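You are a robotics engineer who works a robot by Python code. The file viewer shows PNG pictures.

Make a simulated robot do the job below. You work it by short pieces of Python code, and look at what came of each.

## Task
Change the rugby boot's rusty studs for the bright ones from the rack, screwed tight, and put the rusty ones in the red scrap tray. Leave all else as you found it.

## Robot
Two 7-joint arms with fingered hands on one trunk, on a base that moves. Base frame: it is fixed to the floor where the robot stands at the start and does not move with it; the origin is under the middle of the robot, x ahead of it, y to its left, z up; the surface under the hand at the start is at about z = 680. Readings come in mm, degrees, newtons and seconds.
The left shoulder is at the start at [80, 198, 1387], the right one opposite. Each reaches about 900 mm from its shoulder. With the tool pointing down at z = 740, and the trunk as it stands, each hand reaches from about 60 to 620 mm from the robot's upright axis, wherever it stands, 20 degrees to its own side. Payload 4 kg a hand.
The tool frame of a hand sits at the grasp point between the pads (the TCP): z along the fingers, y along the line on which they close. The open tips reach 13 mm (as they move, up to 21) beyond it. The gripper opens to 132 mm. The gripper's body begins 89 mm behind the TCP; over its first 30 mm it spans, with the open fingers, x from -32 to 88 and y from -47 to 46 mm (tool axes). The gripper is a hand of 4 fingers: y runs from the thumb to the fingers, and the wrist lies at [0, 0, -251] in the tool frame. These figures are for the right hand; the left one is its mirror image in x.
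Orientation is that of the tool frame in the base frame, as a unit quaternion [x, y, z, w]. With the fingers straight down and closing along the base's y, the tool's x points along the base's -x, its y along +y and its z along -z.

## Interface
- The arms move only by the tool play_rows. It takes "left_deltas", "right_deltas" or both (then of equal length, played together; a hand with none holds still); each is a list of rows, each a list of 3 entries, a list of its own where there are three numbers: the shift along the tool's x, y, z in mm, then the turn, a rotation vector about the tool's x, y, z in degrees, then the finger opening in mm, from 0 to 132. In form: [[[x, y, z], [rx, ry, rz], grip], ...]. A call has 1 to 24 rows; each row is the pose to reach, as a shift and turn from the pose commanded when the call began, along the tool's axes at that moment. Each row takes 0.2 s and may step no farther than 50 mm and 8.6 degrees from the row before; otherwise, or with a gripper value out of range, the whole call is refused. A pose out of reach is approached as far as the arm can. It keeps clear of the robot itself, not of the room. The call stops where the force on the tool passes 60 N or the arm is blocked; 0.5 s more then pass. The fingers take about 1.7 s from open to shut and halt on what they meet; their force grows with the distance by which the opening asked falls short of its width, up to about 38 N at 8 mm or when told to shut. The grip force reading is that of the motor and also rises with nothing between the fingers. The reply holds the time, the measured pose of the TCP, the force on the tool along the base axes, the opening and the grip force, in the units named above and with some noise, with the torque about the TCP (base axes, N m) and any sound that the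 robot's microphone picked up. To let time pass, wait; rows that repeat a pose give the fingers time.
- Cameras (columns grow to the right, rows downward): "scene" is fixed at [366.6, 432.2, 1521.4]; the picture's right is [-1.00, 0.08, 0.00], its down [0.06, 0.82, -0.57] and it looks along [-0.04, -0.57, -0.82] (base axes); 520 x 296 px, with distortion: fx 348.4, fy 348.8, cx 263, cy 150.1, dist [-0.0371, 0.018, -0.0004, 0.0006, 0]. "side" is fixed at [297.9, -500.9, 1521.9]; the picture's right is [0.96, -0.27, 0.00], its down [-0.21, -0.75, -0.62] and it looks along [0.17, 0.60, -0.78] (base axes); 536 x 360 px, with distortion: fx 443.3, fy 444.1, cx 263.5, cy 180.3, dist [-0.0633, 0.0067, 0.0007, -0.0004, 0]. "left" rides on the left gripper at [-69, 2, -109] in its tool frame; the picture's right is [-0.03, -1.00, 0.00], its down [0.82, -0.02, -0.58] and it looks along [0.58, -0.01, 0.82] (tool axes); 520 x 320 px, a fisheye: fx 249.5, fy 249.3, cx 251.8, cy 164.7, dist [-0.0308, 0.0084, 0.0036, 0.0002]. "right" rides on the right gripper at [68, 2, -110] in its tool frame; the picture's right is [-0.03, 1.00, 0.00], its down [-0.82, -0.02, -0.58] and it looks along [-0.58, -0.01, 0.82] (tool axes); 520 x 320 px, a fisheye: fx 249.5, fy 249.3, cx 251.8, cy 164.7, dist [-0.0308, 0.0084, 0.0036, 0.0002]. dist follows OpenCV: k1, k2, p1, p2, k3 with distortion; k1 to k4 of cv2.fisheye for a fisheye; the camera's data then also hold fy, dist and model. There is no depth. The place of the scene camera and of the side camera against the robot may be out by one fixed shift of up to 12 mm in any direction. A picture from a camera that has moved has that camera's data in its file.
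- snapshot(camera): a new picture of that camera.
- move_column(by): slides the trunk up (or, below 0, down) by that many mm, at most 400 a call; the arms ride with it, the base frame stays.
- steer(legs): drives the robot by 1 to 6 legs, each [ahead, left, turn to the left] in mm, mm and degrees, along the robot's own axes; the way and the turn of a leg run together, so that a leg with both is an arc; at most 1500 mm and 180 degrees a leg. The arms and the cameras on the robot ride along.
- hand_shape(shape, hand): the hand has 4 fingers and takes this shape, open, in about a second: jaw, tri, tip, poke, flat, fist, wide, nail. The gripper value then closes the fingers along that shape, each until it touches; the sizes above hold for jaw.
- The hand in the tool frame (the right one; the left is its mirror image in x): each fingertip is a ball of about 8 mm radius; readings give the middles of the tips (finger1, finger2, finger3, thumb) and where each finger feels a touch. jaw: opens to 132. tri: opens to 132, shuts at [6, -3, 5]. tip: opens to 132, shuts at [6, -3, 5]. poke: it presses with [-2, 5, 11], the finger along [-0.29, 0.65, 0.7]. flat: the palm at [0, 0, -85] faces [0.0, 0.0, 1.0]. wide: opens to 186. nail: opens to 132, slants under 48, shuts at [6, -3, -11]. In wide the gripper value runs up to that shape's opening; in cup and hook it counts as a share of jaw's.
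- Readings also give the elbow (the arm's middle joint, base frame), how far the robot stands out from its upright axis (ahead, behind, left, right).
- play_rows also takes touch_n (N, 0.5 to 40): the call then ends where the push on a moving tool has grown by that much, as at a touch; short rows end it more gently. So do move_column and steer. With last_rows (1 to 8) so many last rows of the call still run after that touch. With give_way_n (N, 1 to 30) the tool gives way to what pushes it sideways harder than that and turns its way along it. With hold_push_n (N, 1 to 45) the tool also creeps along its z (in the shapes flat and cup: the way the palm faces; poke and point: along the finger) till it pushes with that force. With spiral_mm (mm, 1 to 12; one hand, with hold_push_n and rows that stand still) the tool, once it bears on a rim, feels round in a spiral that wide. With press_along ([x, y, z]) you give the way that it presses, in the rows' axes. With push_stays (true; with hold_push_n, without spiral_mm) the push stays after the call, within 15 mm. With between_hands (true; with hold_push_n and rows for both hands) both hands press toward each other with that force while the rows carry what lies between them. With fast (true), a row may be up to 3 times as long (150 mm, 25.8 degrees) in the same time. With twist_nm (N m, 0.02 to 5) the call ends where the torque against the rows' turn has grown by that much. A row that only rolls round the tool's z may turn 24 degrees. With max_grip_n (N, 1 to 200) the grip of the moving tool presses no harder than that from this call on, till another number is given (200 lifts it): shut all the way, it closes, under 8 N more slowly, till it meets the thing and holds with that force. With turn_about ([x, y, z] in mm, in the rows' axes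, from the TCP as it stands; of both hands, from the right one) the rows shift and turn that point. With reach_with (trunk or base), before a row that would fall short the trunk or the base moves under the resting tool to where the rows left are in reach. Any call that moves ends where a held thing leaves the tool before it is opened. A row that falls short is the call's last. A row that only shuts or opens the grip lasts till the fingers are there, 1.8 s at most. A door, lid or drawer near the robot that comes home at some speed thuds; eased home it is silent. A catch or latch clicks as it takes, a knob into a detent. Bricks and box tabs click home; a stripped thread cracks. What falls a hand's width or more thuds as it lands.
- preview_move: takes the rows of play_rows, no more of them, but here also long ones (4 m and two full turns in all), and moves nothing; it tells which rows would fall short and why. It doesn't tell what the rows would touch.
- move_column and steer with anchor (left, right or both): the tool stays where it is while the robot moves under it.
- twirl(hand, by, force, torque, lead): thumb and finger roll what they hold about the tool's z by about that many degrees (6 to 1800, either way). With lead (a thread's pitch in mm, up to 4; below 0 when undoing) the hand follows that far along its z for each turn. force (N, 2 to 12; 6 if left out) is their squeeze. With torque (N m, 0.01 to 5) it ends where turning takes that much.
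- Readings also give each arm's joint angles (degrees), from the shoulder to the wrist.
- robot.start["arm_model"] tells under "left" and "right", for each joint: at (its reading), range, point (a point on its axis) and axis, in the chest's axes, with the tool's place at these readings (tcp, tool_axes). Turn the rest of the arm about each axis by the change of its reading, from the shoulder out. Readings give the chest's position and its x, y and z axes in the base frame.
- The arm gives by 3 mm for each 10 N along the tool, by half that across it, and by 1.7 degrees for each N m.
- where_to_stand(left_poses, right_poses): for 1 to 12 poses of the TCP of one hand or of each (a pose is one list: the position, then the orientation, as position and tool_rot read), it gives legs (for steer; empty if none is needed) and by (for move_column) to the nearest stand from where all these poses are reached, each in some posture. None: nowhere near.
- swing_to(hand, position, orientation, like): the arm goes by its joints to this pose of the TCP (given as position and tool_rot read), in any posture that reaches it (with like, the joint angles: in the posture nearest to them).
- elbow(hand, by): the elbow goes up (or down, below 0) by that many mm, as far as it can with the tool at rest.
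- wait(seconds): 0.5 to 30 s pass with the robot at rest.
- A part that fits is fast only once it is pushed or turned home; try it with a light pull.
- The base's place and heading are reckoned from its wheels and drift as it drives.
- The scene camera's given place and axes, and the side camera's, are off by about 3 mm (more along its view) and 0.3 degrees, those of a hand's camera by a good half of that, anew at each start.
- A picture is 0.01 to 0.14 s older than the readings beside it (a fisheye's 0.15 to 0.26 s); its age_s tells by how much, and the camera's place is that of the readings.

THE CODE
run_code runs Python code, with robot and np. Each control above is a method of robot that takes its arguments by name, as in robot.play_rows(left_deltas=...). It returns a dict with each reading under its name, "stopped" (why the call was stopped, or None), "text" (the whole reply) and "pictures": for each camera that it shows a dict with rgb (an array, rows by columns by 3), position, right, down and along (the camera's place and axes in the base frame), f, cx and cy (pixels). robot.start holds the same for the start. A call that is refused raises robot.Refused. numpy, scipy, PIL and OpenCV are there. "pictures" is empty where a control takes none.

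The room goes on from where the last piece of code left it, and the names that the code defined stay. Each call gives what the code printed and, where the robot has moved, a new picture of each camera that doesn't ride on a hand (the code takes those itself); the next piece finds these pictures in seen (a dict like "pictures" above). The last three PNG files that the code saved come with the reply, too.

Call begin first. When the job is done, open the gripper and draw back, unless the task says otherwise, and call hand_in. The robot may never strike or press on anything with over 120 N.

Request:
begin()

```text
The code runs in /workdir/runs/start0.
time_s: 0.0
left_position: [305.0, 92.4, 1015.0]
left_tool_rot: [0.0, 1.0, 0.0, 0.001]
left_ft_force: [-0.9, 0.5, 0.0]
left_torque: [-0.02, -0.01, 0.03]
left_gripper_width: 131.8
left_finger_force: 0.1
left_shape: jaw
left_fingertips: [[-17.9, 74.0, 4.8], [17.9, 73.8, 4.8], [18.9, -73.8, 5.2], [-17.4, -74.0, 5.2]]
left_joint angles: [-25.4, -60.4, 85.1, 91.0, 113.3, 155.7, -131.3]
left_elbow: [43.1, 216.5, 1166.5]
right_position: [345.8, -177.1, 1038.3]
right_tool_rot: [0.0, 1.0, -0.001, 0.0]
right_ft_force: [0.6, 0.0, -0.9]
right_torque: [-0.01, -0.01, -0.02]
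right_gripper_width: 131.8
right_finger_force: 0.0
right_shape: jaw
right_fingertips: [[18.2, 73.4, 4.0], [-18.3, 73.8, 5.4], [-18.0, -74.0, 4.6], [18.7, -74.0, 4.7]]
right_joint angles: [-4.4, -58.3, 91.5, 84.8, 105.8, 163.9, 20.2]
right_elbow: [59.1, -196.0, 1177.3]
trunk travel left (down, up): [-797.0, 43.0]
robot x, y, heading: [-1.4, -3.9, -0.3]
stands out: [403.0, 275.0, 334.0, 275.0]
chest position: [1.1, 0.2, 1385.6]
chest axes: [[1.0, 0.0, -0.0006], [0.0, 1.0, 0.0001], [0.0006, -0.0001, 1.0]]
at 0 s; pictures: scene, side
```

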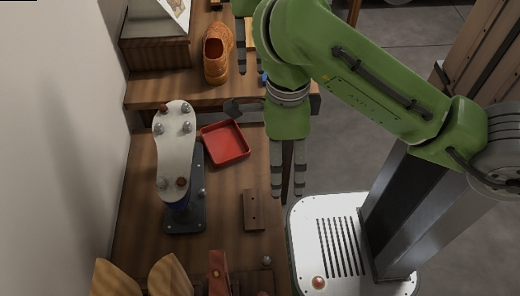

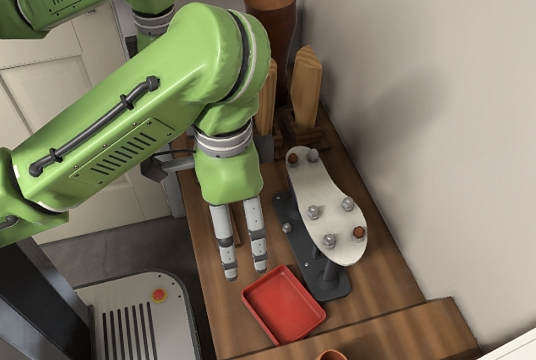

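```python
from PIL import Image
import cv2, json
def save(pic,name,scale=2,crop=None):
    a=pic['rgb'] if isinstance(pic,dict) else pic
    if crop: a=a[crop[1]:crop[3],crop[0]:crop[2]]
    im=Image.fromarray(np.asarray(a).astype(np.uint8)); im=im.resize((int(im.width*scale),int(im.height*scale)),Image.BICUBIC); im.save(name)
print(robot.start.keys())
P={}
for c in ['left','right']:
    r=robot.snapshot(camera=c)
    print(r.keys())
    P[c]=r['pictures'][c]
    print({k:v for k,v in P[c].items() if k!='rgb'})
    save(P[c],c+'.png')
S0=robot.start['pictures']
for c in S0: print(c,{k:v for k,v in S0[c].items() if k!='rgb'})
save(S0['scene'],'scene.png',4,(80,60,340,296))
print(robot.start['arm_model'])
```

```text
dict_keys(['stopped', 'text', 'time_s', 'left_position', 'left_tool_rot', 'left_ft_force', 'left_torque', 'left_gripper_width', 'left_finger_force', 'left_shape', 'left_fingertips', 'left_joint angles', 'left_elbow', 'right_position', 'right_tool_rot', 'right_ft_force', 'right_torque', 'right_gripper_width', 'right_finger_force', 'right_shape', 'right_fingertips', 'right_joint angles', 'right_elbow', 'trunk travel left (down, up)', 'robot x, y, heading', 'stands out', 'chest position', 'chest axes', 'pictures', 'arm_model'])
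dict_keys(['stopped', 'text', 'taken', 'pictures'])
{'position': array([ 373.5,   94.4, 1123.4]), 'right': array([ 0.0248, -0.9997,  0.001 ]), 'down': array([-0.8157, -0.0197,  0.5781]), 'along': array([-0.578 , -0.0152, -0.8159]), 'f': 249.5, 'cx': 251.8, 'cy': 164.7, 'fy': 249.3, 'dist': array([-0.0308,  0.0084,  0.0036,  0.0002]), 'model': 'fisheye', 'age_s': 0.203}
dict_keys(['stopped', 'text', 'taken', 'pictures'])
{'position': array([ 276.9, -175.8, 1147.5]), 'right': array([ 0.0251,  0.9997, -0.0012]), 'down': array([ 0.8169, -0.0198,  0.5765]), 'along': array([ 0.5763, -0.0154, -0.8172]), 'f': 249.5, 'cx': 251.8, 'cy': 164.7, 'fy': 249.3, 'dist': array([-0.0308,  0.0084,  0.0036,  0.0002]), 'model': 'fisheye', 'age_s': 0.216}
scene {'position': array([ 366.6,  432.2, 1521.4]), 'right': array([-0.997 ,  0.0771,  0.    ]), 'down': array([ 0.0632,  0.8172, -0.5729]), 'along': array([-0.0442, -0.5712, -0.8196]), 'f': 348.4, 'cx': 263.0, 'cy': 150.1, 'fy': 348.8, 'dist': array([-0.0371,  0.018 , -0.0004,  0.0006,  0.    ]), 'model': 'radial', 'age_s': 0.079}
right {'position': array([ 276.9, -175.8, 1147.5]), 'right': array([ 0.0251,  0.9997, -0.0012]), 'down': array([ 0.8169, -0.0198,  0.5765]), 'along': array([ 0.5763, -0.0154, -0.8172]), 'f': 249.5, 'cx': 251.8, 'cy': 164.7, 'fy': 249.3, 'dist': array([-0.0308,  0.0084,  0.0036,  0.0002]), 'model': 'fisheye', 'age_s': 0.216}
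left {'position': array([ 373.5,   94.4, 1123.4]), 'right': array([ 0.0248, -0.9997,  0.001 ]), 'down': array([-0.8157, -0.0197,  0.5781]), 'along': array([-0.578 , -0.0152, -0.8159]), 'f': 249.5, 'cx': 251.8, 'cy': 164.7, 'fy': 249.3, 'dist': array([-0.0308,  0.0084,  0.0036,  0.0002]), 'model': 'fisheye', 'age_s': 0.203}
side {'position': array([ 297.9, -500.9, 1521.9]), 'right': array([ 0.9621, -0.2726,  0.    ]), 'down': array([-0.2138, -0.7547, -0.6203]), 'along': array([ 0.1691,  0.5968, -0.7843]), 'f': 443.3, 'cx': 263.5, 'cy': 180.3, 'fy': 444.1, 'dist': array([-0.0633,  0.0067,  0.0007, -0.0004,  0.    ]), 'model': 'radial', 'age_s': 0.064}
{'left': {'at': [-25.35, -60.42, 85.11, 90.97, 113.31, 155.68, -131.34], 'range': [[-107.0, 107.0], [-66.0, 124.0], [-26.0, 95.0], [2.0, 147.0], [-164.0, 164.0], [-164.0, 164.0], [-172.0, 172.0]], 'point': [[79.1, 197.6, 100.2], [79.2, 197.6, 0.2], [-52.7, 260.2, -82.8], [40.3, 216.1, -220.3], [134.0, 171.7, -210.4], [302.9, 91.7, -120.4], [302.9, 91.7, -190.4]], 'axis': [[-0.0006, 0.0001, 1.0], [-0.4282, -0.9037, -0.0002], [-0.4282, -0.9037, -0.0002], [-0.4282, -0.9037, -0.0002], [-0.8143, 0.3859, -0.4336], [-0.5722, 0.6502, 0.4998], [-0.0006, 0.0001, 1.0]], 'slides': [False, False, False, False, False, False, False], 'tcp': [303.0, 91.6, -371.8], 'tool_axes': [[-1.0, 0.0, -0.0006], [0.0, 1.0, -0.0001], [0.0006, -0.0001, -1.0]]}, 'right': {'at': [-4.39, -58.26, 91.47, 84.84, 105.83, 163.86, 20.21], 'range': [[-107.0, 107.0], [-66.0, 124.0], [-26.0, 95.0], [2.0, 147.0], [-164.0, 164.0], [-164.0, 164.0], [-172.0, 172.0]], 'point': [[79.1, -197.4, 100.2], [79.2, -197.4, 0.2], [-63.2, -208.4, -88.2], [58.7, -199.0, -208.9], [161.5, -191.1, -194.8], [344.0, -177.1, -97.1], [344.1, -177.1, -167.1]], 'axis': [[0.0006, -0.0001, -1.0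], [0.0765, -0.9971, 0.0001], [0.0765, -0.9971, 0.0001], [0.0765, -0.9971, 0.0001], [0.8797, 0.0676, 0.4708], [0.813, 0.2992, -0.4996], [0.0008, 0.0, -1.0]], 'slides': [False, False, False, False, False, False, False], 'tcp': [344.2, -177.1, -348.4], 'tool_axes': [[-1.0, 0.0, -0.0008], [0.0, 1.0, 0.0], [0.0008, 0.0, -1.0]]}}
at 0 s; pictures: left.png, right.png, scene.png
```

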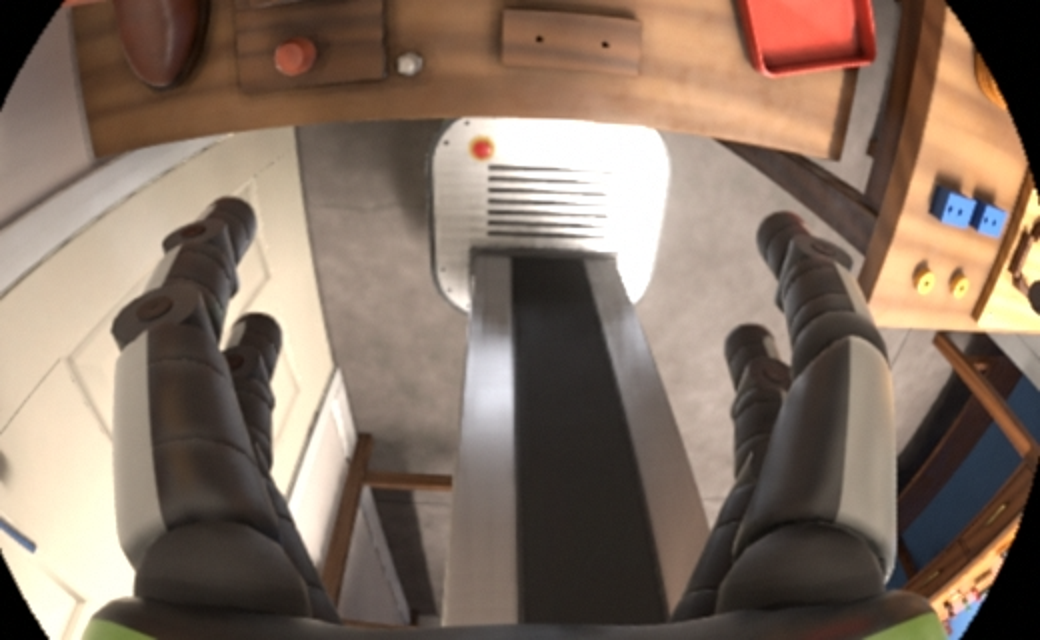

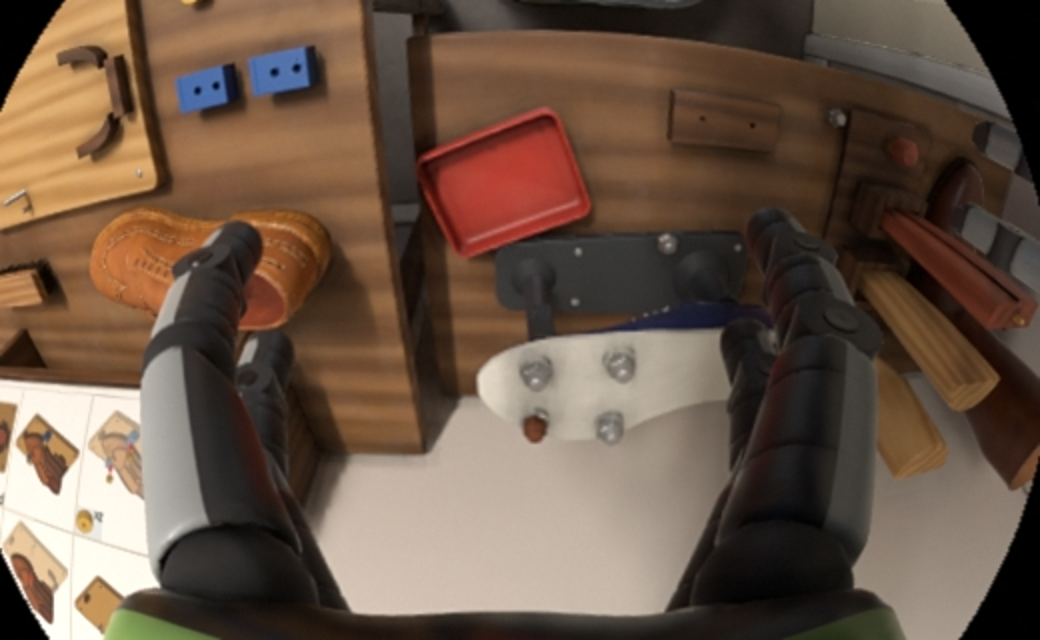

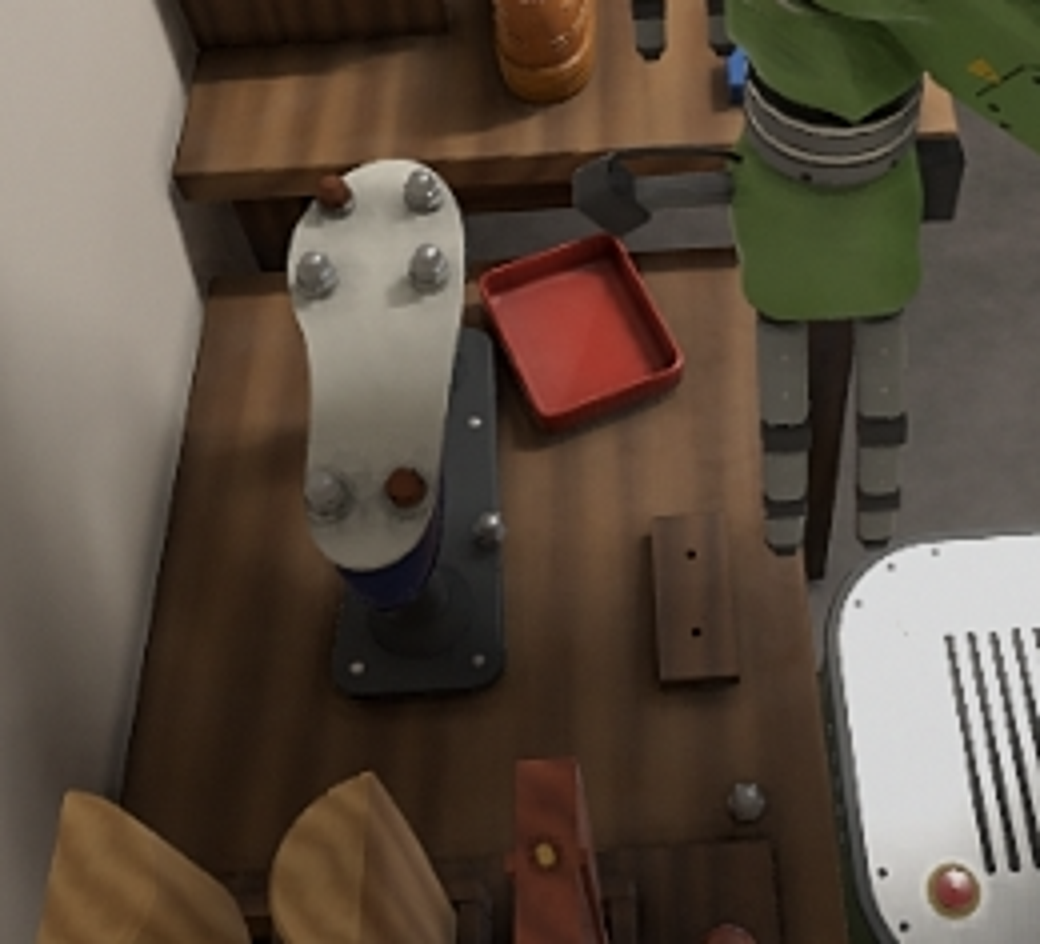

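```python
from scipy.spatial.transform import Rotation as Rot
np.set_printoptions(precision=1,suppress=True,linewidth=160)
def Kof(p): return np.array([[p['f'],0,p['cx']],[0,p.get('fy',p['f']),p['cy']],[0,0,1.]])
def ray(p,u,v):
    pt=np.array([[[u,v]]],float)
    if p.get('model')=='fisheye':
        x=(u-p['cx'])/p['f']; y=(v-p['cy'])/p['fy']; td=np.hypot(x,y); th=td; k=p['dist']
        for i in range(20): th=td/(1+k[0]*th**2+k[1]*th**4+k[2]*th**6+k[3]*th**8)
        s=np.sin(th)/max(td,1e-9); d=np.array([x*s,y*s,np.cos(th)])
    else:
        n=cv2.undistortPoints(pt,Kof(p),np.array(p['dist']))[0,0]; d=np.array([n[0],n[1],1])
    d=d[0]*p['right']+d[1]*p['down']+d[2]*p['along']
    return np.array(p['position'],float),d/np.linalg.norm(d)
def proj(p,X):
    d=np.array(X,float)-p['position']; c=np.array([d@p['right'],d@p['down'],d@p['along']])
    if p.get('model')=='fisheye':
        r=np.hypot(c[0],c[1]); th=np.arctan2(r,c[2]); k=p['dist']; td=th*(1+k[0]*th**2+k[1]*th**4+k[2]*th**6+k[3]*th**8)
        return np.array([p['cx']+p['f']*td*c[0]/max(r,1e-9),p['cy']+p['fy']*td*c[1]/max(r,1e-9)])
    return cv2.projectPoints(c[None],np.zeros(3),np.zeros(3),Kof(p),np.array(p['dist']))[0][0,0]
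def tri(*obs):
    A=np.zeros((3,3));b=np.zeros(3);rs=[]
    for p,u,v in obs:
        o,d=ray(p,u,v);M=np.eye(3)-np.outer(d,d);A+=M;b+=M@o;rs.append((o,M))
    X=np.linalg.solve(A,b)
    return X,np.array([np.linalg.norm(M@(X-o)) for o,M in rs])
def onz(p,u,v,z):
    o,d=ray(p,u,v); return o+d*(z-o[2])/d[2]
sc=S0['scene'];sd=S0['side'];R0=P['right'];L0=P['left']
def s4(u,v): return (sc,80+(u+.5)/4-.5,60+(v+.5)/4-.5)
def h2(p,u,v): return (p,(u+.5)/2-.5,(v+.5)/2-.5)
print('toe rusty',tri(s4(333,190),(sd,359,232),h2(R0,534,429)))
print('toe bright',tri(s4(424,188),(sd,329,240),h2(R0,536,373)))
print('mid near',tri(s4(428,265),(sd,313,212),h2(R0,620,364)))
print('mid far',tri(s4(316,272),(sd,348,204),h2(R0,610,427)))
print('heel rusty',tri(s4(405,486),(sd,292,158)))
print('heel bright',tri(s4(326,493),(sd,312,155)))
print('plate stud',tri(s4(487,528),(sd,286,228),h2(R0,667,242)))
print('table stud',tri(s4(746,801),h2(L0,410,64),h2(R0,836,118)))
print('hole1',tri(s4(691,554),h2(L0,605,45),h2(R0,702,119)))
print('hole2',tri(s4(696,632),h2(L0,539,39),h2(R0,749,125)))
print('tray c',tri(s4(545,420),h2(R0,589,208),(sd,284,266)))
save(sd,'side.png',4,(220,120,400,340))
```

```text
toe rusty (array([ 565.3, -161.6,  877.5]), array([4.1, 2.4, 2.4]))
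toe bright (array([ 510.1, -161.1,  875.1]), array([3.8, 1.5, 3. ]))
mid near (array([504. , -99.8, 874.8]), array([4.2, 1.9, 2.7]))
mid far (array([570.7, -99.9, 874. ]), array([4.3, 2. , 3. ]))
heel rusty (array([513.1,  41.1, 861. ]), array([2.9, 2.9]))
heel bright (array([556. ,  40.7, 857.9]), array([3.7, 3.7]))
plate stud (array([489.6, -16.2, 700.6]), array([6.5, 3.4, 3.2]))
table stud (array([338. , 172.9, 688.3]), array([1.2, 2.1, 3.1]))
hole1 (array([360.2,   9. , 693.7]), array([2.1, 1.9, 3.6]))
hole2 (array([360.9,  63.4, 690.1]), array([1.9, 2.3, 3. ]))
tray c (array([ 454.9, -100.5,  697.7]), array([3.3, 3.7, 0.9]))
at 0 s; pictures: side.png
```

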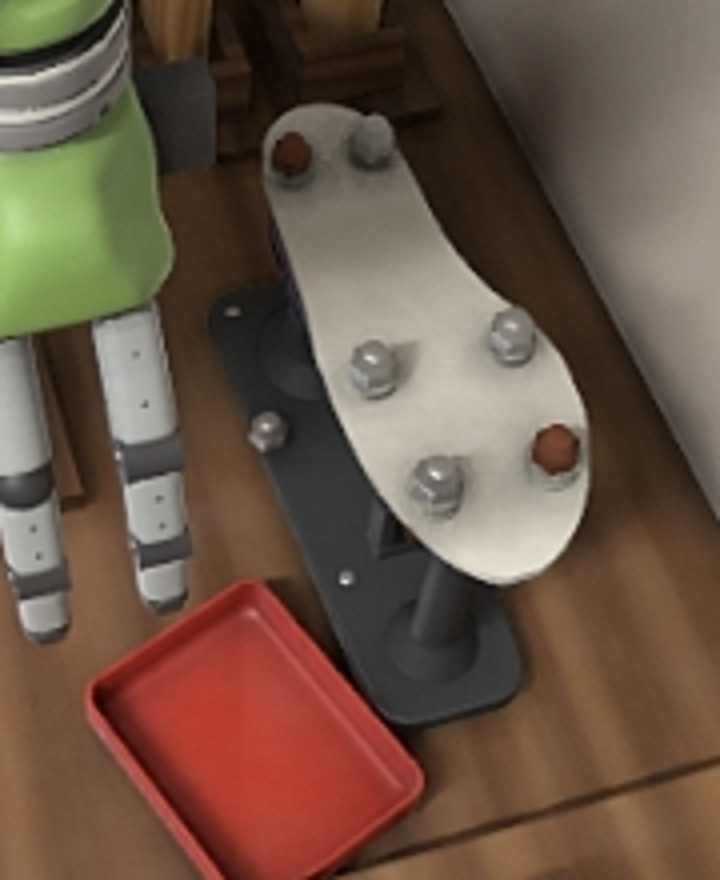

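```python
ST={'last':robot.start}
CMD={}
def upd(r):
    if 'left_position' in r: ST['last']=r
    return r
def pose(h):
    r=ST['last']; return np.array(r[h+'_position'],float),Rot.from_quat(r[h+'_tool_rot'])
def show(r,h):
    print('t',r.get('time_s'),'stop:',r.get('stopped'),'| pos',r[h+'_position'],'rot',r[h+'_tool_rot'],'F',r[h+'_ft_force'],'T',r[h+'_torque'],'w',r[h+'_gripper_width'],'gf',r[h+'_finger_force'],'J',r[h+'_joint angles'])
    for l in r['text'].split('\n'):
        k=l.split(':')[0]
        if k not in r or 'sound' in k or 'touch' in k or 'heard' in k: print('   >',l)
GR={'left':132,'right':132}
def rows_to(h,p,R=None,g=None,step=40,astep=7.5,n=None):
    p0,R0=pose(h)
    if R is None: R=R0
    if g is None: g=GR[h]
    d=R0.inv().apply(np.array(p,float)-p0); rv=(R0.inv()*R).as_rotvec(degrees=True)
    if n is None: n=int(max(1,np.ceil(np.linalg.norm(d)/step),np.ceil(np.linalg.norm(rv)/astep)))
    return [[(d*(i+1)/n).tolist(),(rv*(i+1)/n).tolist(),float(g)] for i in range(n)]
def goto(h,p,R=None,g=None,step=40,astep=7.5,quiet=False,**kw):
    if g is not None: GR[h]=g
    if R is None: R=pose(h)[1]
    while True:
        rows=rows_to(h,p,R,g,step,astep)
        r=upd(robot.play_rows(**{h+'_deltas':rows[:24]},**kw))
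        if len(rows)<=24 or r['stopped']: break
    if not quiet: show(r,h)
    return r
def prev(h,p,R=None):
    r=robot.preview_move(**{h+'_deltas':rows_to(h,p,R,n=8)}); print(r['text']); return r
def Rd(yaw=0,tilt=0,tdir=0):
    # straight down, turned by yaw about base z; then fingers tilted by tilt toward base direction tdir
    R=Rot.from_euler('z',yaw,degrees=True)*Rot.from_quat([0,1,0,0])
    ax=np.array([np.sin(np.radians(tdir)),-np.cos(np.radians(tdir)),0])
    return Rot.from_rotvec(ax*tilt,degrees=True)*R
def snap(c):
    return robot.snapshot(camera=c)['pictures'][c]
print(Rd(0,20,0).apply([0,0,1]))
prev('left',[305,150,800],Rd(0))
prev('left',[305,150,800],Rd(90))
prev('left',[305,150,800],Rd(-90))
print(robot.start['text'])
```

```text
[ 0.3  0.  -0.9]
every row is in reach
left fingertips at the last pose, as now bent (base frame): [[321.0, 223.0, 795.0], [285.0, 223.0, 795.0], [285.0, 75.0, 795.0], [321.0, 75.0, 795.0]]
every row is in reach
left fingertips at the last pose, as now bent (base frame): [[229.0, 167.0, 796.0], [229.0, 131.0, 796.0], [377.0, 131.0, 795.0], [377.0, 167.0, 795.0]]
left hand would fall short: row 7, 8 (row 7: joint 2, 7 at its end (1 is at the shoulder); short by 27.0 mm and 12.0 degrees; another posture of the arm reaches the last pose; with reach_with the robot looks for a place from which the rows are in reach)
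left fingertips at the last pose, as now bent (base frame): [[377.0, 131.0, 795.0], [377.0, 167.0, 795.0], [229.0, 167.0, 796.0], [229.0, 131.0, 796.0]]
time_s: 0.0
left_position: [305.0, 92.4, 1015.0]
left_tool_rot: [0.0, 1.0, 0.0, 0.001]
left_ft_force: [-0.9, 0.5, 0.0]
left_torque: [-0.02, -0.01, 0.03]
left_gripper_width: 131.8
left_finger_force: 0.1
left_shape: jaw
left_fingertips: [[-17.9, 74.0, 4.8], [17.9, 73.8, 4.8], [18.9, -73.8, 5.2], [-17.4, -74.0, 5.2]]
left_joint angles: [-25.4, -60.4, 85.1, 91.0, 113.3, 155.7, -131.3]
left_elbow: [43.1, 216.5, 1166.5]
right_position: [345.8, -177.1, 1038.3]
right_tool_rot: [0.0, 1.0, -0.001, 0.0]
right_ft_force: [0.6, 0.0, -0.9]
right_torque: [-0.01, -0.01, -0.02]
right_gripper_width: 131.8
right_finger_force: 0.0
right_shape: jaw
right_fingertips: [[18.2, 73.4, 4.0], [-18.3, 73.8, 5.4], [-18.0, -74.0, 4.6], [18.7, -74.0, 4.7]]
right_joint angles: [-4.4, -58.3, 91.5, 84.8, 105.8, 163.9, 20.2]
right_elbow: [59.1, -196.0, 1177.3]
trunk travel left (down, up): [-797.0, 43.0]
robot x, y, heading: [-1.4, -3.9, -0.3]
stands out: [403.0, 275.0, 334.0, 275.0]
chest position: [1.1, 0.2, 1385.6]
chest axes: [[1.0, 0.0, -0.0006], [0.0, 1.0, 0.0001], [0.0006, -0.0001, 1.0]]
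at 0 s; pictures: scene, side
```

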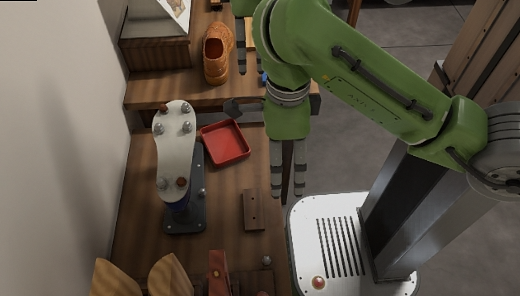

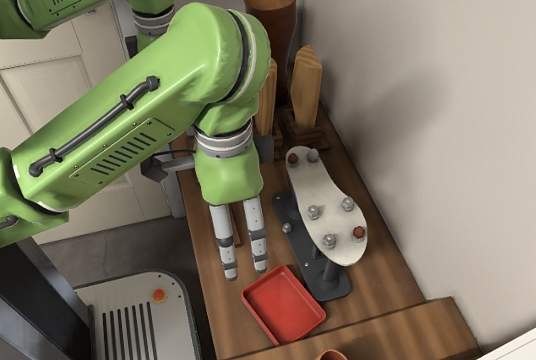

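```python
print('brass',tri(s4(545,854),h2(R0,1019,321)))
print('red knob',tri((sc,263,294),h2(R0,902,150),h2(L0,295,56)))
print('clamp base corner',tri(s4(773,838),h2(R0,850,110),h2(L0,387,78)))
print('wood1 top',tri(s4(368,775),h2(R0,950,400)))
print('wood2 top',tri(s4(70,795),h2(R0,900,470)))
print('table corner',tri(s4(738,250),h2(R0,408,37),h2(L0,841,160)))
print('table edge', onz(*h2(L0,540,118),680), onz(*h2(L0,300,126),680), onz(*h2(L0,95,158),680))
print('clamp top corners', onz(*s4(516,760),950), onz(*s4(578,760),950))
save(R0,'r.png',4,(380,20,520,260))
save(sc,'s.png',4,(80,230,300,296))
```

```text
brass (array([430.2, 265.3, 934.8]), array([1.8, 1.8]))
red knob (array([353.8, 259.5, 719.7]), array([3.1, 5.1, 7. ]))
clamp base corner (array([325.2, 194.6, 683.9]), array([0.7, 2.3, 2.8]))
wood1 top (array([513.1, 221.9, 929.1]), array([4.5, 4.5]))
wood2 top (array([632. , 226. , 923.8]), array([7.2, 7.2]))
table corner (array([ 293.3, -264.3,  678. ]), array([16.1, 12.2,  4.8]))
table edge [289.7  60.1 680. ] [288.4 282.6 680. ] [291.3 564.3 680. ]
clamp top corners [442.2 229.4 950. ] [416.3 231.4 950. ]
at 0 s; pictures: r.png, s.png
```

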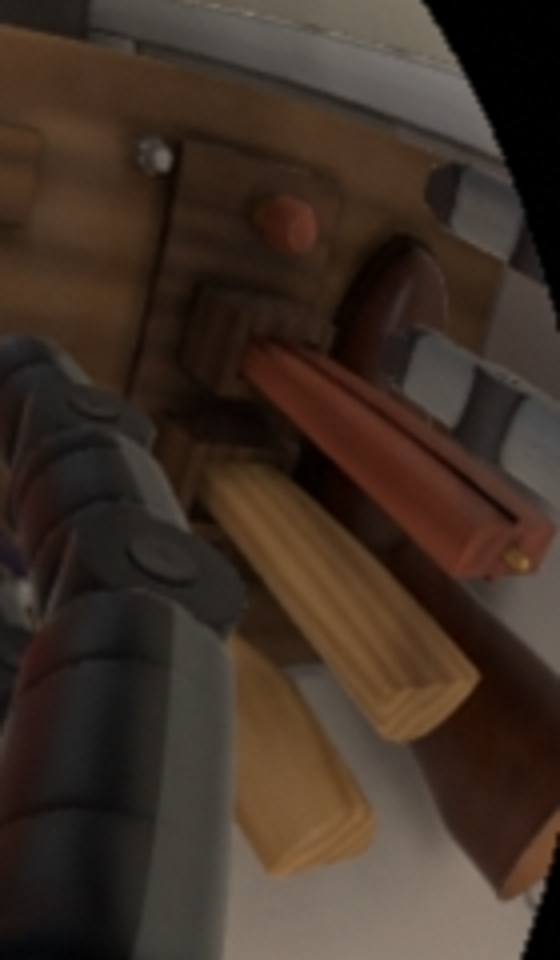

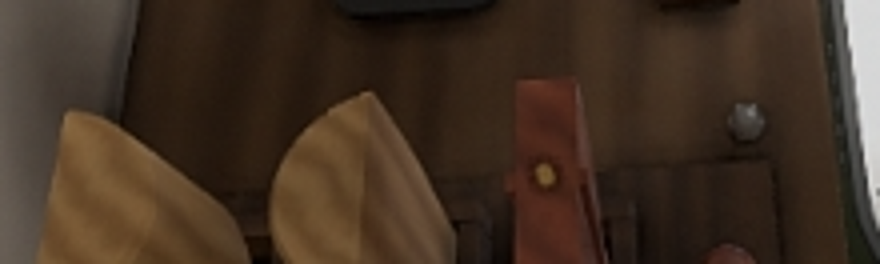

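```python
r=upd(robot.hand_shape(shape='tip',hand='left')); print(r['left_fingertips'])
r=goto('left',[335,120,860],Rd(0),g=50); print(r['left_fingertips'])
r=goto('left',[335,125,770],Rd(0),g=50); print(r['left_fingertips'])
L1=snap('left'); save(L1,'l.png')
u,v=proj(L1,[338,173,688]); save(L1,'lz.png',8,(int(u)-40,max(0,int(v)-40),int(u)+40,int(v)+40))
```

```text
[[-17.9, 74.0, 4.8], [17.9, 73.8, 4.8], [18.9, -73.8, 5.2], [-17.4, -74.0, 5.2]]
t 2.5 stop: None | pos [332.5, 119.2, 858.9] rot [0.0, 1.0, 0.0, 0.0] F [-0.6, -0.4, -0.3] T [-0.02, 0.0, 0.01] w 55.9 gf 14.3 J [-17.2, -38.7, 48.3, 89.8, 137.1, 123.5, -115.8]
[[-18.2, 34.2, 6.2], [17.9, 34.0, 5.7], [17.7, -34.8, 6.6], [-17.8, -37.8, 6.5]]
t 3.8 stop: None | pos [335.6, 126.2, 772.3] rot [0.0, 1.0, 0.0, 0.0] F [0.2, 0.0, -1.2] T [0.0, 0.0, 0.06] w 48.8 gf 0.0 J [-15.6, -30.9, 35.4, 81.8, 147.2, 104.5, -107.2]
[[-18.5, 33.1, 5.3], [18.2, 32.3, 4.8], [17.8, -33.2, 4.2], [-18.4, -32.8, 5.8]]
at 4 s; pictures: scene, side, l.png, lz.png
```

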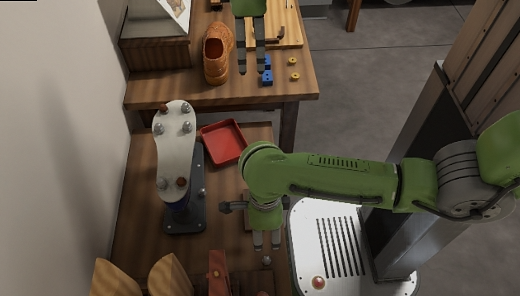

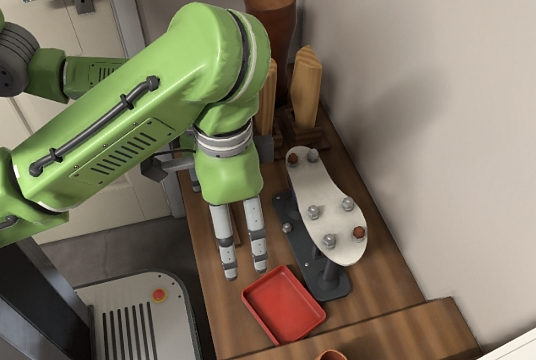

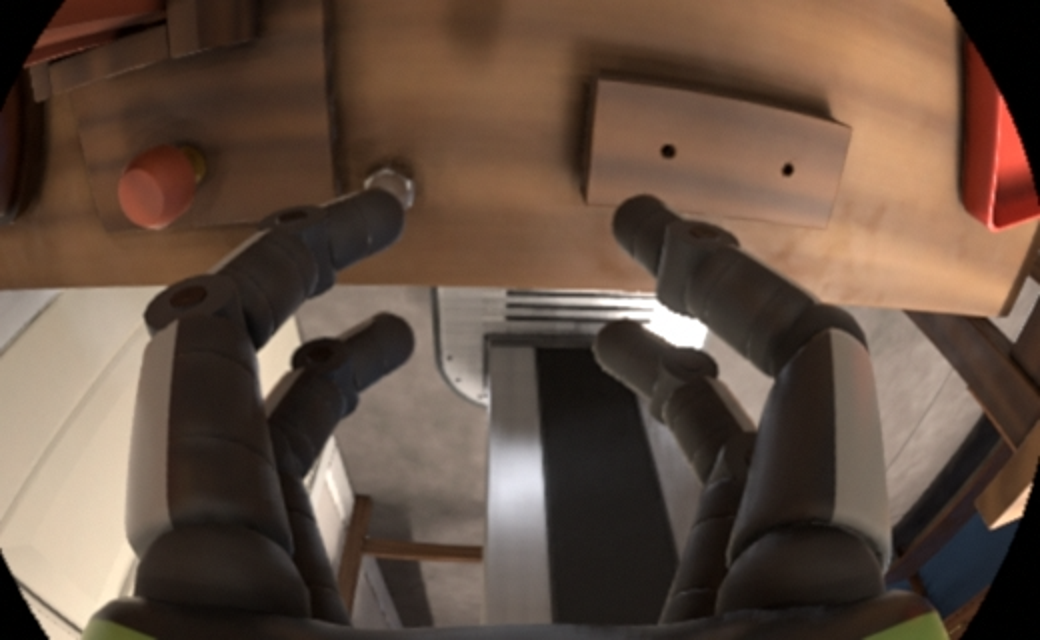

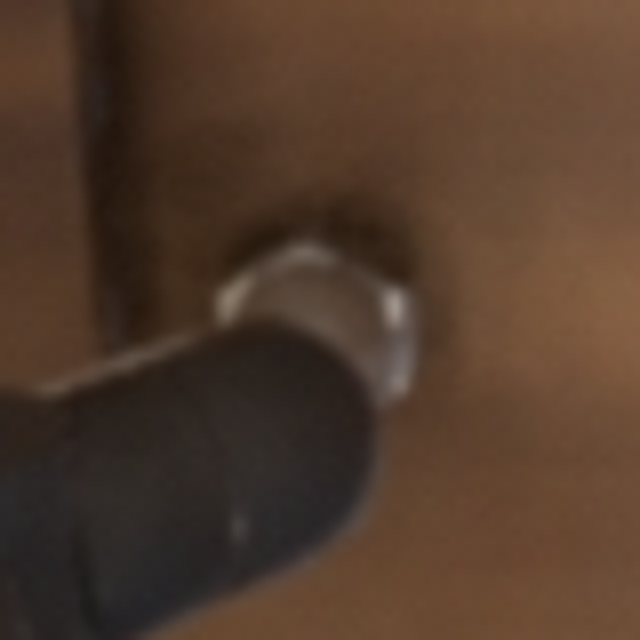

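```python
def crop(p,X,name,half=40,scale=8):
    u,v=proj(p,X); u0=int(round(u))-half; v0=int(round(v))-half
    a=np.pad(p['rgb'],((200,200),(200,200),(0,0)))
    im=Image.fromarray(a[v0+200:v0+200+2*half,u0+200:u0+200+2*half].astype(np.uint8)).resize((2*half*scale,2*half*scale),Image.BICUBIC)
    if name: im.save(name)
    print(name,'origin',u0,v0,'scale',scale)
    return im,(u0,v0,scale)
def cp(p,o,u,v): return (p,o[0]+(u+.5)/o[2]-.5,o[1]+(v+.5)/o[2]-.5)
r=goto('left',[325,165,745],Rd(0),g=70)
robot.wait(seconds=0.5)
L2=snap('left'); save(L2,'l.png')
_,o2=crop(L2,[338,173,688],'lz.png',30,12)
r=goto('left',[375,120,745],Rd(0),g=110)
robot.wait(seconds=0.5)
L3=snap('left')
_,o3=crop(L3,[338,173,688],'lz2.png',30,12)
```

```text
t 4.5 stop: None | pos [324.1, 166.5, 743.8] rot [0.0, 1.0, -0.001, -0.001] F [-0.1, 0.3, 0.4] T [0.0, 0.03, 0.0] w 69.5 gf 0.0 J [-7.0, -31.7, 32.4, 80.6, 150.5, 97.7, -112.7]
lz.png origin 213 61 scale 12
t 6.0 stop: None | pos [374.7, 117.1, 746.4] rot [-0.001, 1.0, 0.001, -0.001] F [-0.8, 0.4, 0.4] T [-0.02, -0.01, 0.02] w 108.5 gf 0.1 J [-15.3, -20.5, 31.1, 72.1, 149.3, 99.6, -105.2]
lz2.png origin 152 122 scale 12
at 7 s; pictures: scene, side, l.png, lz.png, lz2.png
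```

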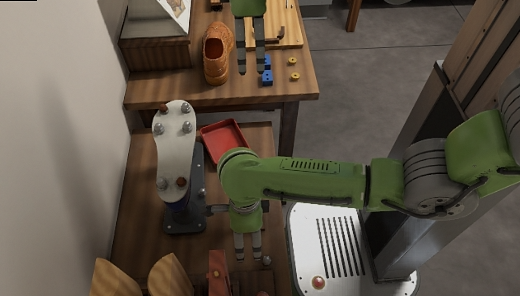

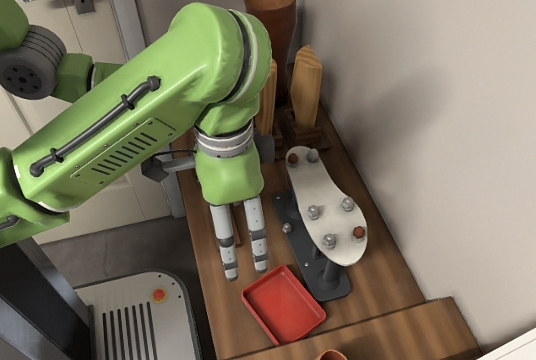

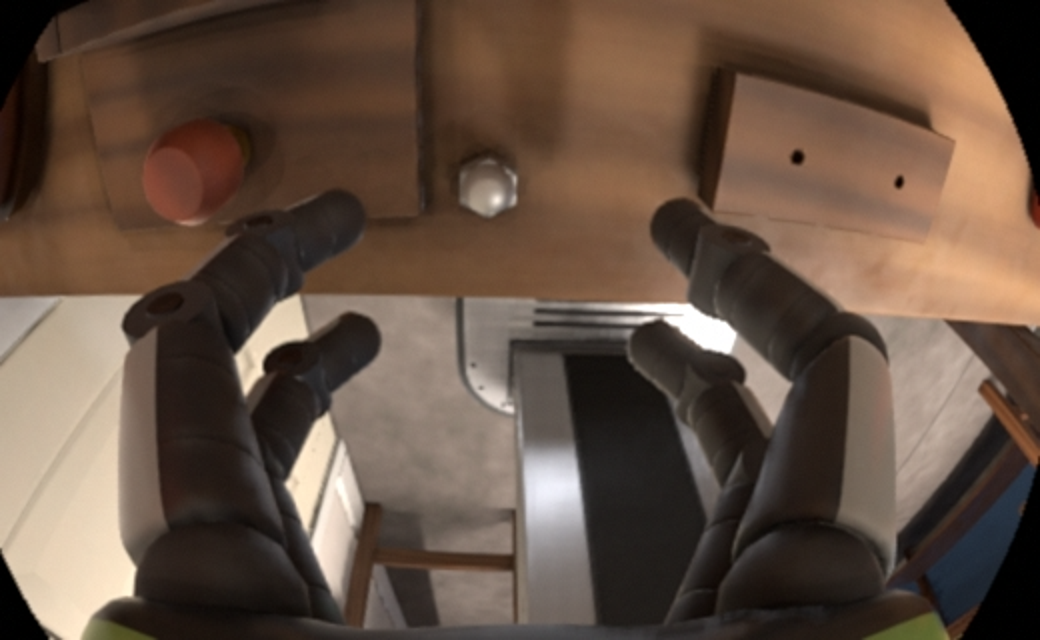

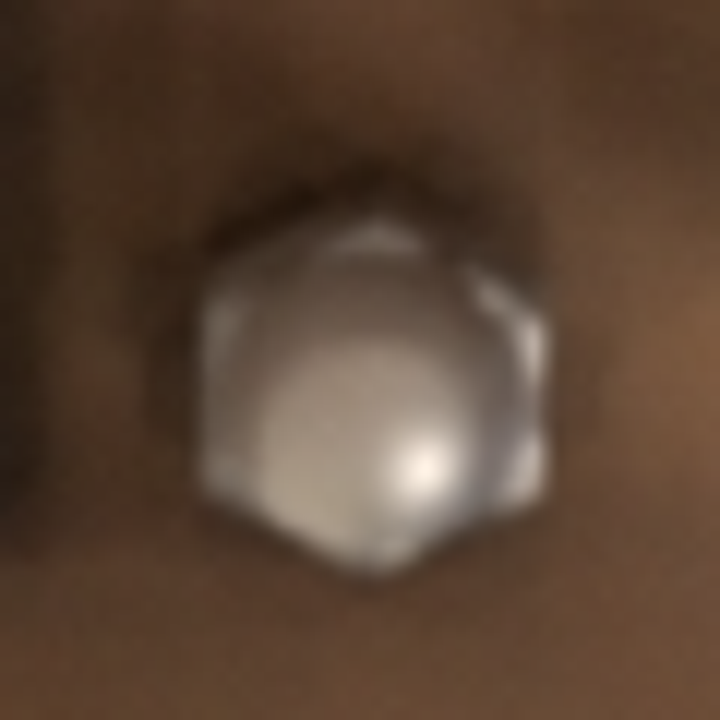

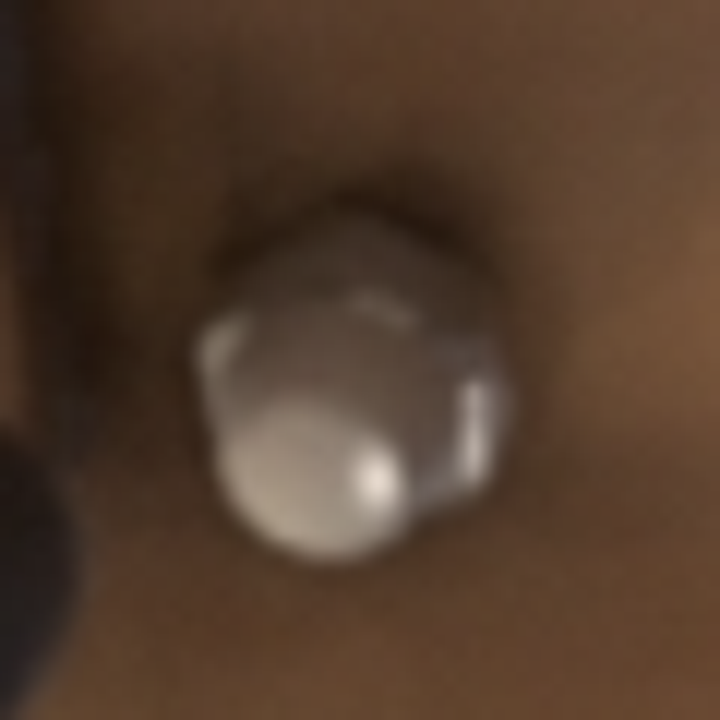

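```python
print('top',tri(cp(L2,o2,368,445),cp(L3,o3,312,480)))
print('hexcorner near',tri(cp(L2,o2,375,238),cp(L3,o3,380,305)))
print('hex r1',tri(cp(L2,o2,535,345),cp(L3,o3,478,392)))
print('hex r2',tri(cp(L2,o2,530,480),cp(L3,o3,472,478)))
print('hex l1',tri(cp(L2,o2,215,310),cp(L3,o3,215,345)))
goto('left',[320,140,850],Rd(0),g=70)
goto('left',[260,260,1000],Rd(0),g=70)
r=upd(robot.hand_shape(shape='tip',hand='right'))
goto('right',[370,-60,950],Rd(0),g=80)
goto('right',[400,-20,800],Rd(0),g=80)
robot.wait(seconds=0.5)
R1=snap('right'); save(R1,'r.png')
_,o1=crop(R1,[489,-16,700],'rz.png',30,12)
```

```text
top (array([339.5, 172.5, 704.1]), array([0.4, 0.4]))
hexcorner near (array([346.3, 171.4, 691.8]), array([1.4, 1.4]))
hex r1 (array([342.5, 163.3, 697.3]), array([0.4, 0.4]))
hex r2 (array([335.3, 163.9, 697.5]), array([0.4, 0.4]))
hex l1 (array([344. , 181.1, 695.2]), array([0.2, 0.2]))
t 7.6 stop: None | pos [320.2, 139.3, 849.2] rot [-0.001, 1.0, -0.001, 0.001] F [-0.4, -0.2, -0.2] T [0.0, 0.0, -0.04] w 78.3 gf 0.0 J [-13.5, -41.3, 46.2, 92.5, 139.2, 120.0, -117.4]
t 8.9 stop: None | pos [282.4, 218.7, 945.3] rot [-0.001, 1.0, -0.002, 0.002] F [0.0, 0.3, -0.5] T [0.0, 0.0, -0.03] w 69.3 gf 0.0 J [6.1, -59.2, 62.4, 105.0, 127.7, 138.1, -148.6]
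t 11.1 stop: None | pos [371.5, -60.1, 950.5] rot [0.001, 1.0, -0.003, -0.002] F [-0.1, 0.0, -0.2] T [0.02, -0.01, -0.01] w 84.5 gf 0.0 J [-25.4, -35.0, 68.0, 79.0, 120.4, 147.1, 55.9]
t 12.5 stop: None | pos [403.0, -15.7, 801.5] rot [-0.002, 1.0, 0.002, 0.002] F [0.2, 0.7, 0.3] T [0.01, 0.01, 0.0] w 78.3 gf 0.1 J [-29.2, -12.1, 34.1, 70.9, 142.9, 113.2, 82.0]
rz.png origin 224 139 scale 12
at 13 s; pictures: scene, side, r.png, rz.png
```

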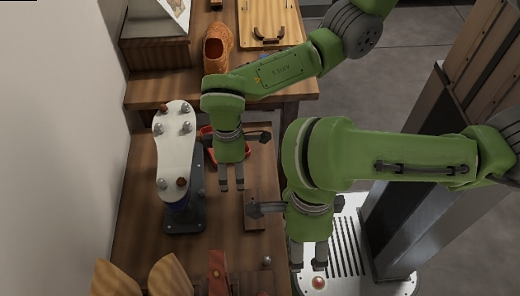

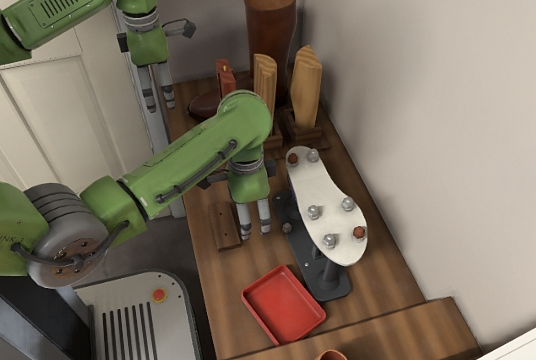

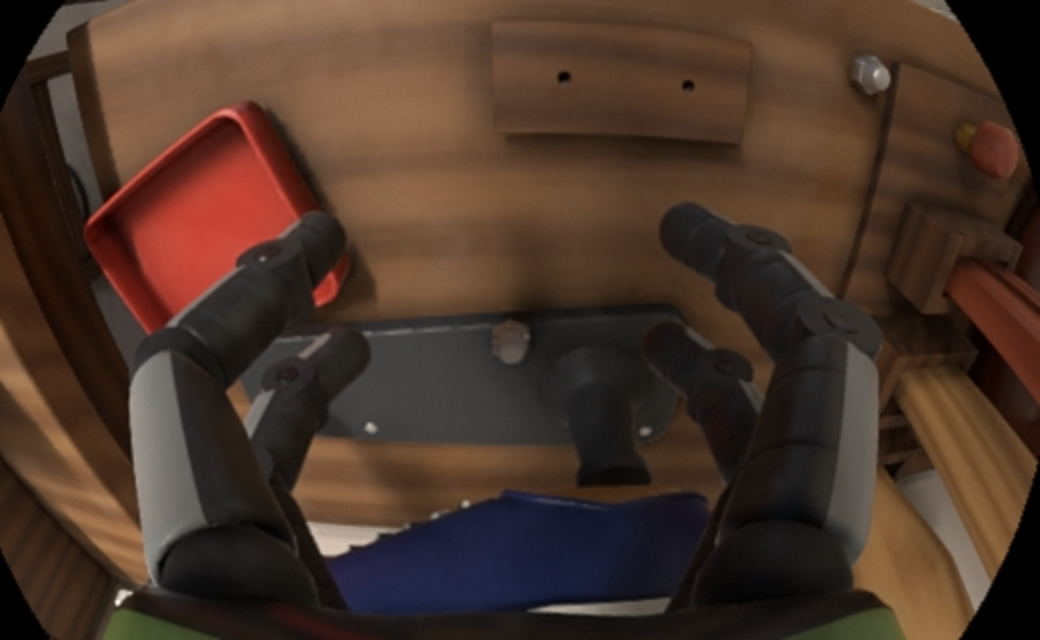

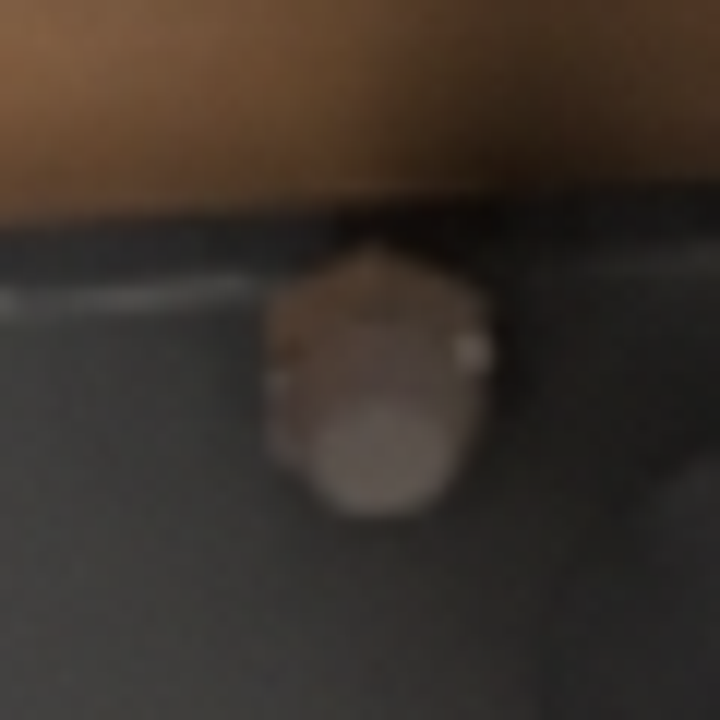

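```python
print(tri(cp(R1,o1,378,462),s4(487,524),(sd,286.3,226.5)))
goto('right',[400,-60,930],Rd(0),g=80)
for g in [50,36,28,20,10,0]:
    r=upd(robot.play_rows(right_deltas=[[[0,0,0],[0,0,0],g]]*2)); print(g,r['right_shape'],r['right_gripper_width'],r['right_finger_force'],r['right_fingertips'])
    if g in (20,0): save(snap('right'),'r%d.png'%g)
GR['right']=0
print(r['text'])
```

```text
(array([491.2, -16.1, 709. ]), array([2. , 3.6, 5.2]))
t 14.3 stop: None | pos [397.2, -64.6, 927.2] rot [0.0, 1.0, 0.003, 0.003] F [-0.1, -0.1, -0.3] T [0.01, 0.04, 0.0] w 78.3 gf 0.1 J [-22.7, -26.5, 57.6, 79.7, 124.2, 142.7, 56.8]
50 tip 50.0 0.1 [[18.2, 32.9, 5.0], [-17.9, 33.3, 5.4], [-18.2, -33.6, 5.1], [18.5, -32.4, 4.5]]
36 tip 35.1 0.1 [[18.1, 24.9, 5.4], [-17.6, 25.2, 5.3], [-18.2, -25.1, 4.7], [17.7, -25.9, 5.4]]
28 tip 26.9 0.2 [[18.0, 21.2, 4.9], [-17.9, 20.8, 5.6], [-18.6, -20.5, 4.6], [18.7, -21.2, 4.8]]
20 tip 20.4 0.1 [[17.7, 17.3, 5.3], [-17.9, 17.0, 4.8], [-17.9, -17.5, 5.4], [18.6, -17.8, 4.4]]
10 tip 9.6 0.1 [[17.0, 12.9, 4.3], [-18.4, 13.4, 4.3], [-18.2, -13.6, 5.5], [18.1, -12.9, 5.1]]
0 tip 0.0 37.8 [[17.9, 6.4, 3.8], [-18.1, 4.7, 3.4], [-18.4, -3.2, 3.8], [18.5, -2.5, 4.1]]
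time_s: 22.0
left_position: [282.3, 218.0, 944.8]
left_tool_rot: [-0.001, 1.0, -0.001, 0.0]
left_ft_force: [0.1, 0.0, -0.5]
left_mean force: [-0.07, 0.09, 0.23]
left_torque: [0.02, -0.02, 0.03]
left_gripper_width: 69.3
left_finger_force: 0.0
left_shape: tip
left_fingertips: [[-17.6, 43.2, 4.8], [18.3, 43.4, 5.4], [17.3, -43.6, 5.4], [-17.9, -43.0, 4.8]]
left_joint angles: [5.9, -60.1, 64.2, 104.8, 126.3, 139.7, -149.6]
left_elbow: [-16.1, 191.6, 1132.2]
right_position: [396.6, -63.9, 926.7]
right_tool_rot: [0.001, 1.0, 0.003, 0.002]
right_ft_force: [0.1, 0.4, -0.5]
right_mean force: [0.16, -0.09, 0.15]
right_torque: [0.01, -0.06, 0.02]
right_gripper_width: 0.0
right_finger_force: 37.8
right_shape: tip
right_fingertips: [[17.9, 6.4, 3.8], [-18.1, 4.7, 3.4], [-18.4, -3.2, 3.8], [18.5, -2.5, 4.1]]
right_joint angles: [-22.7, -26.7, 57.8, 79.6, 124.0, 142.9, 56.6]
right_elbow: [119.5, -182.8, 1102.2]
right joints allow a turn about the tool's z of: [130.0, -240.0]
trunk travel left (down, up): [-790.0, 50.0]
robot x, y, heading: [-1.4, -3.9, -0.3]
stands out: [454.0, 275.0, 289.0, 299.0]
chest position: [1.4, -0.3, 1380.9]
chest axes: [[1.0, 0.0, -0.0007], [0.0, 1.0, -0.0002], [0.0007, 0.0002, 1.0]]
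at 22 s; pictures: scene, side, r20.png, r0.png
```

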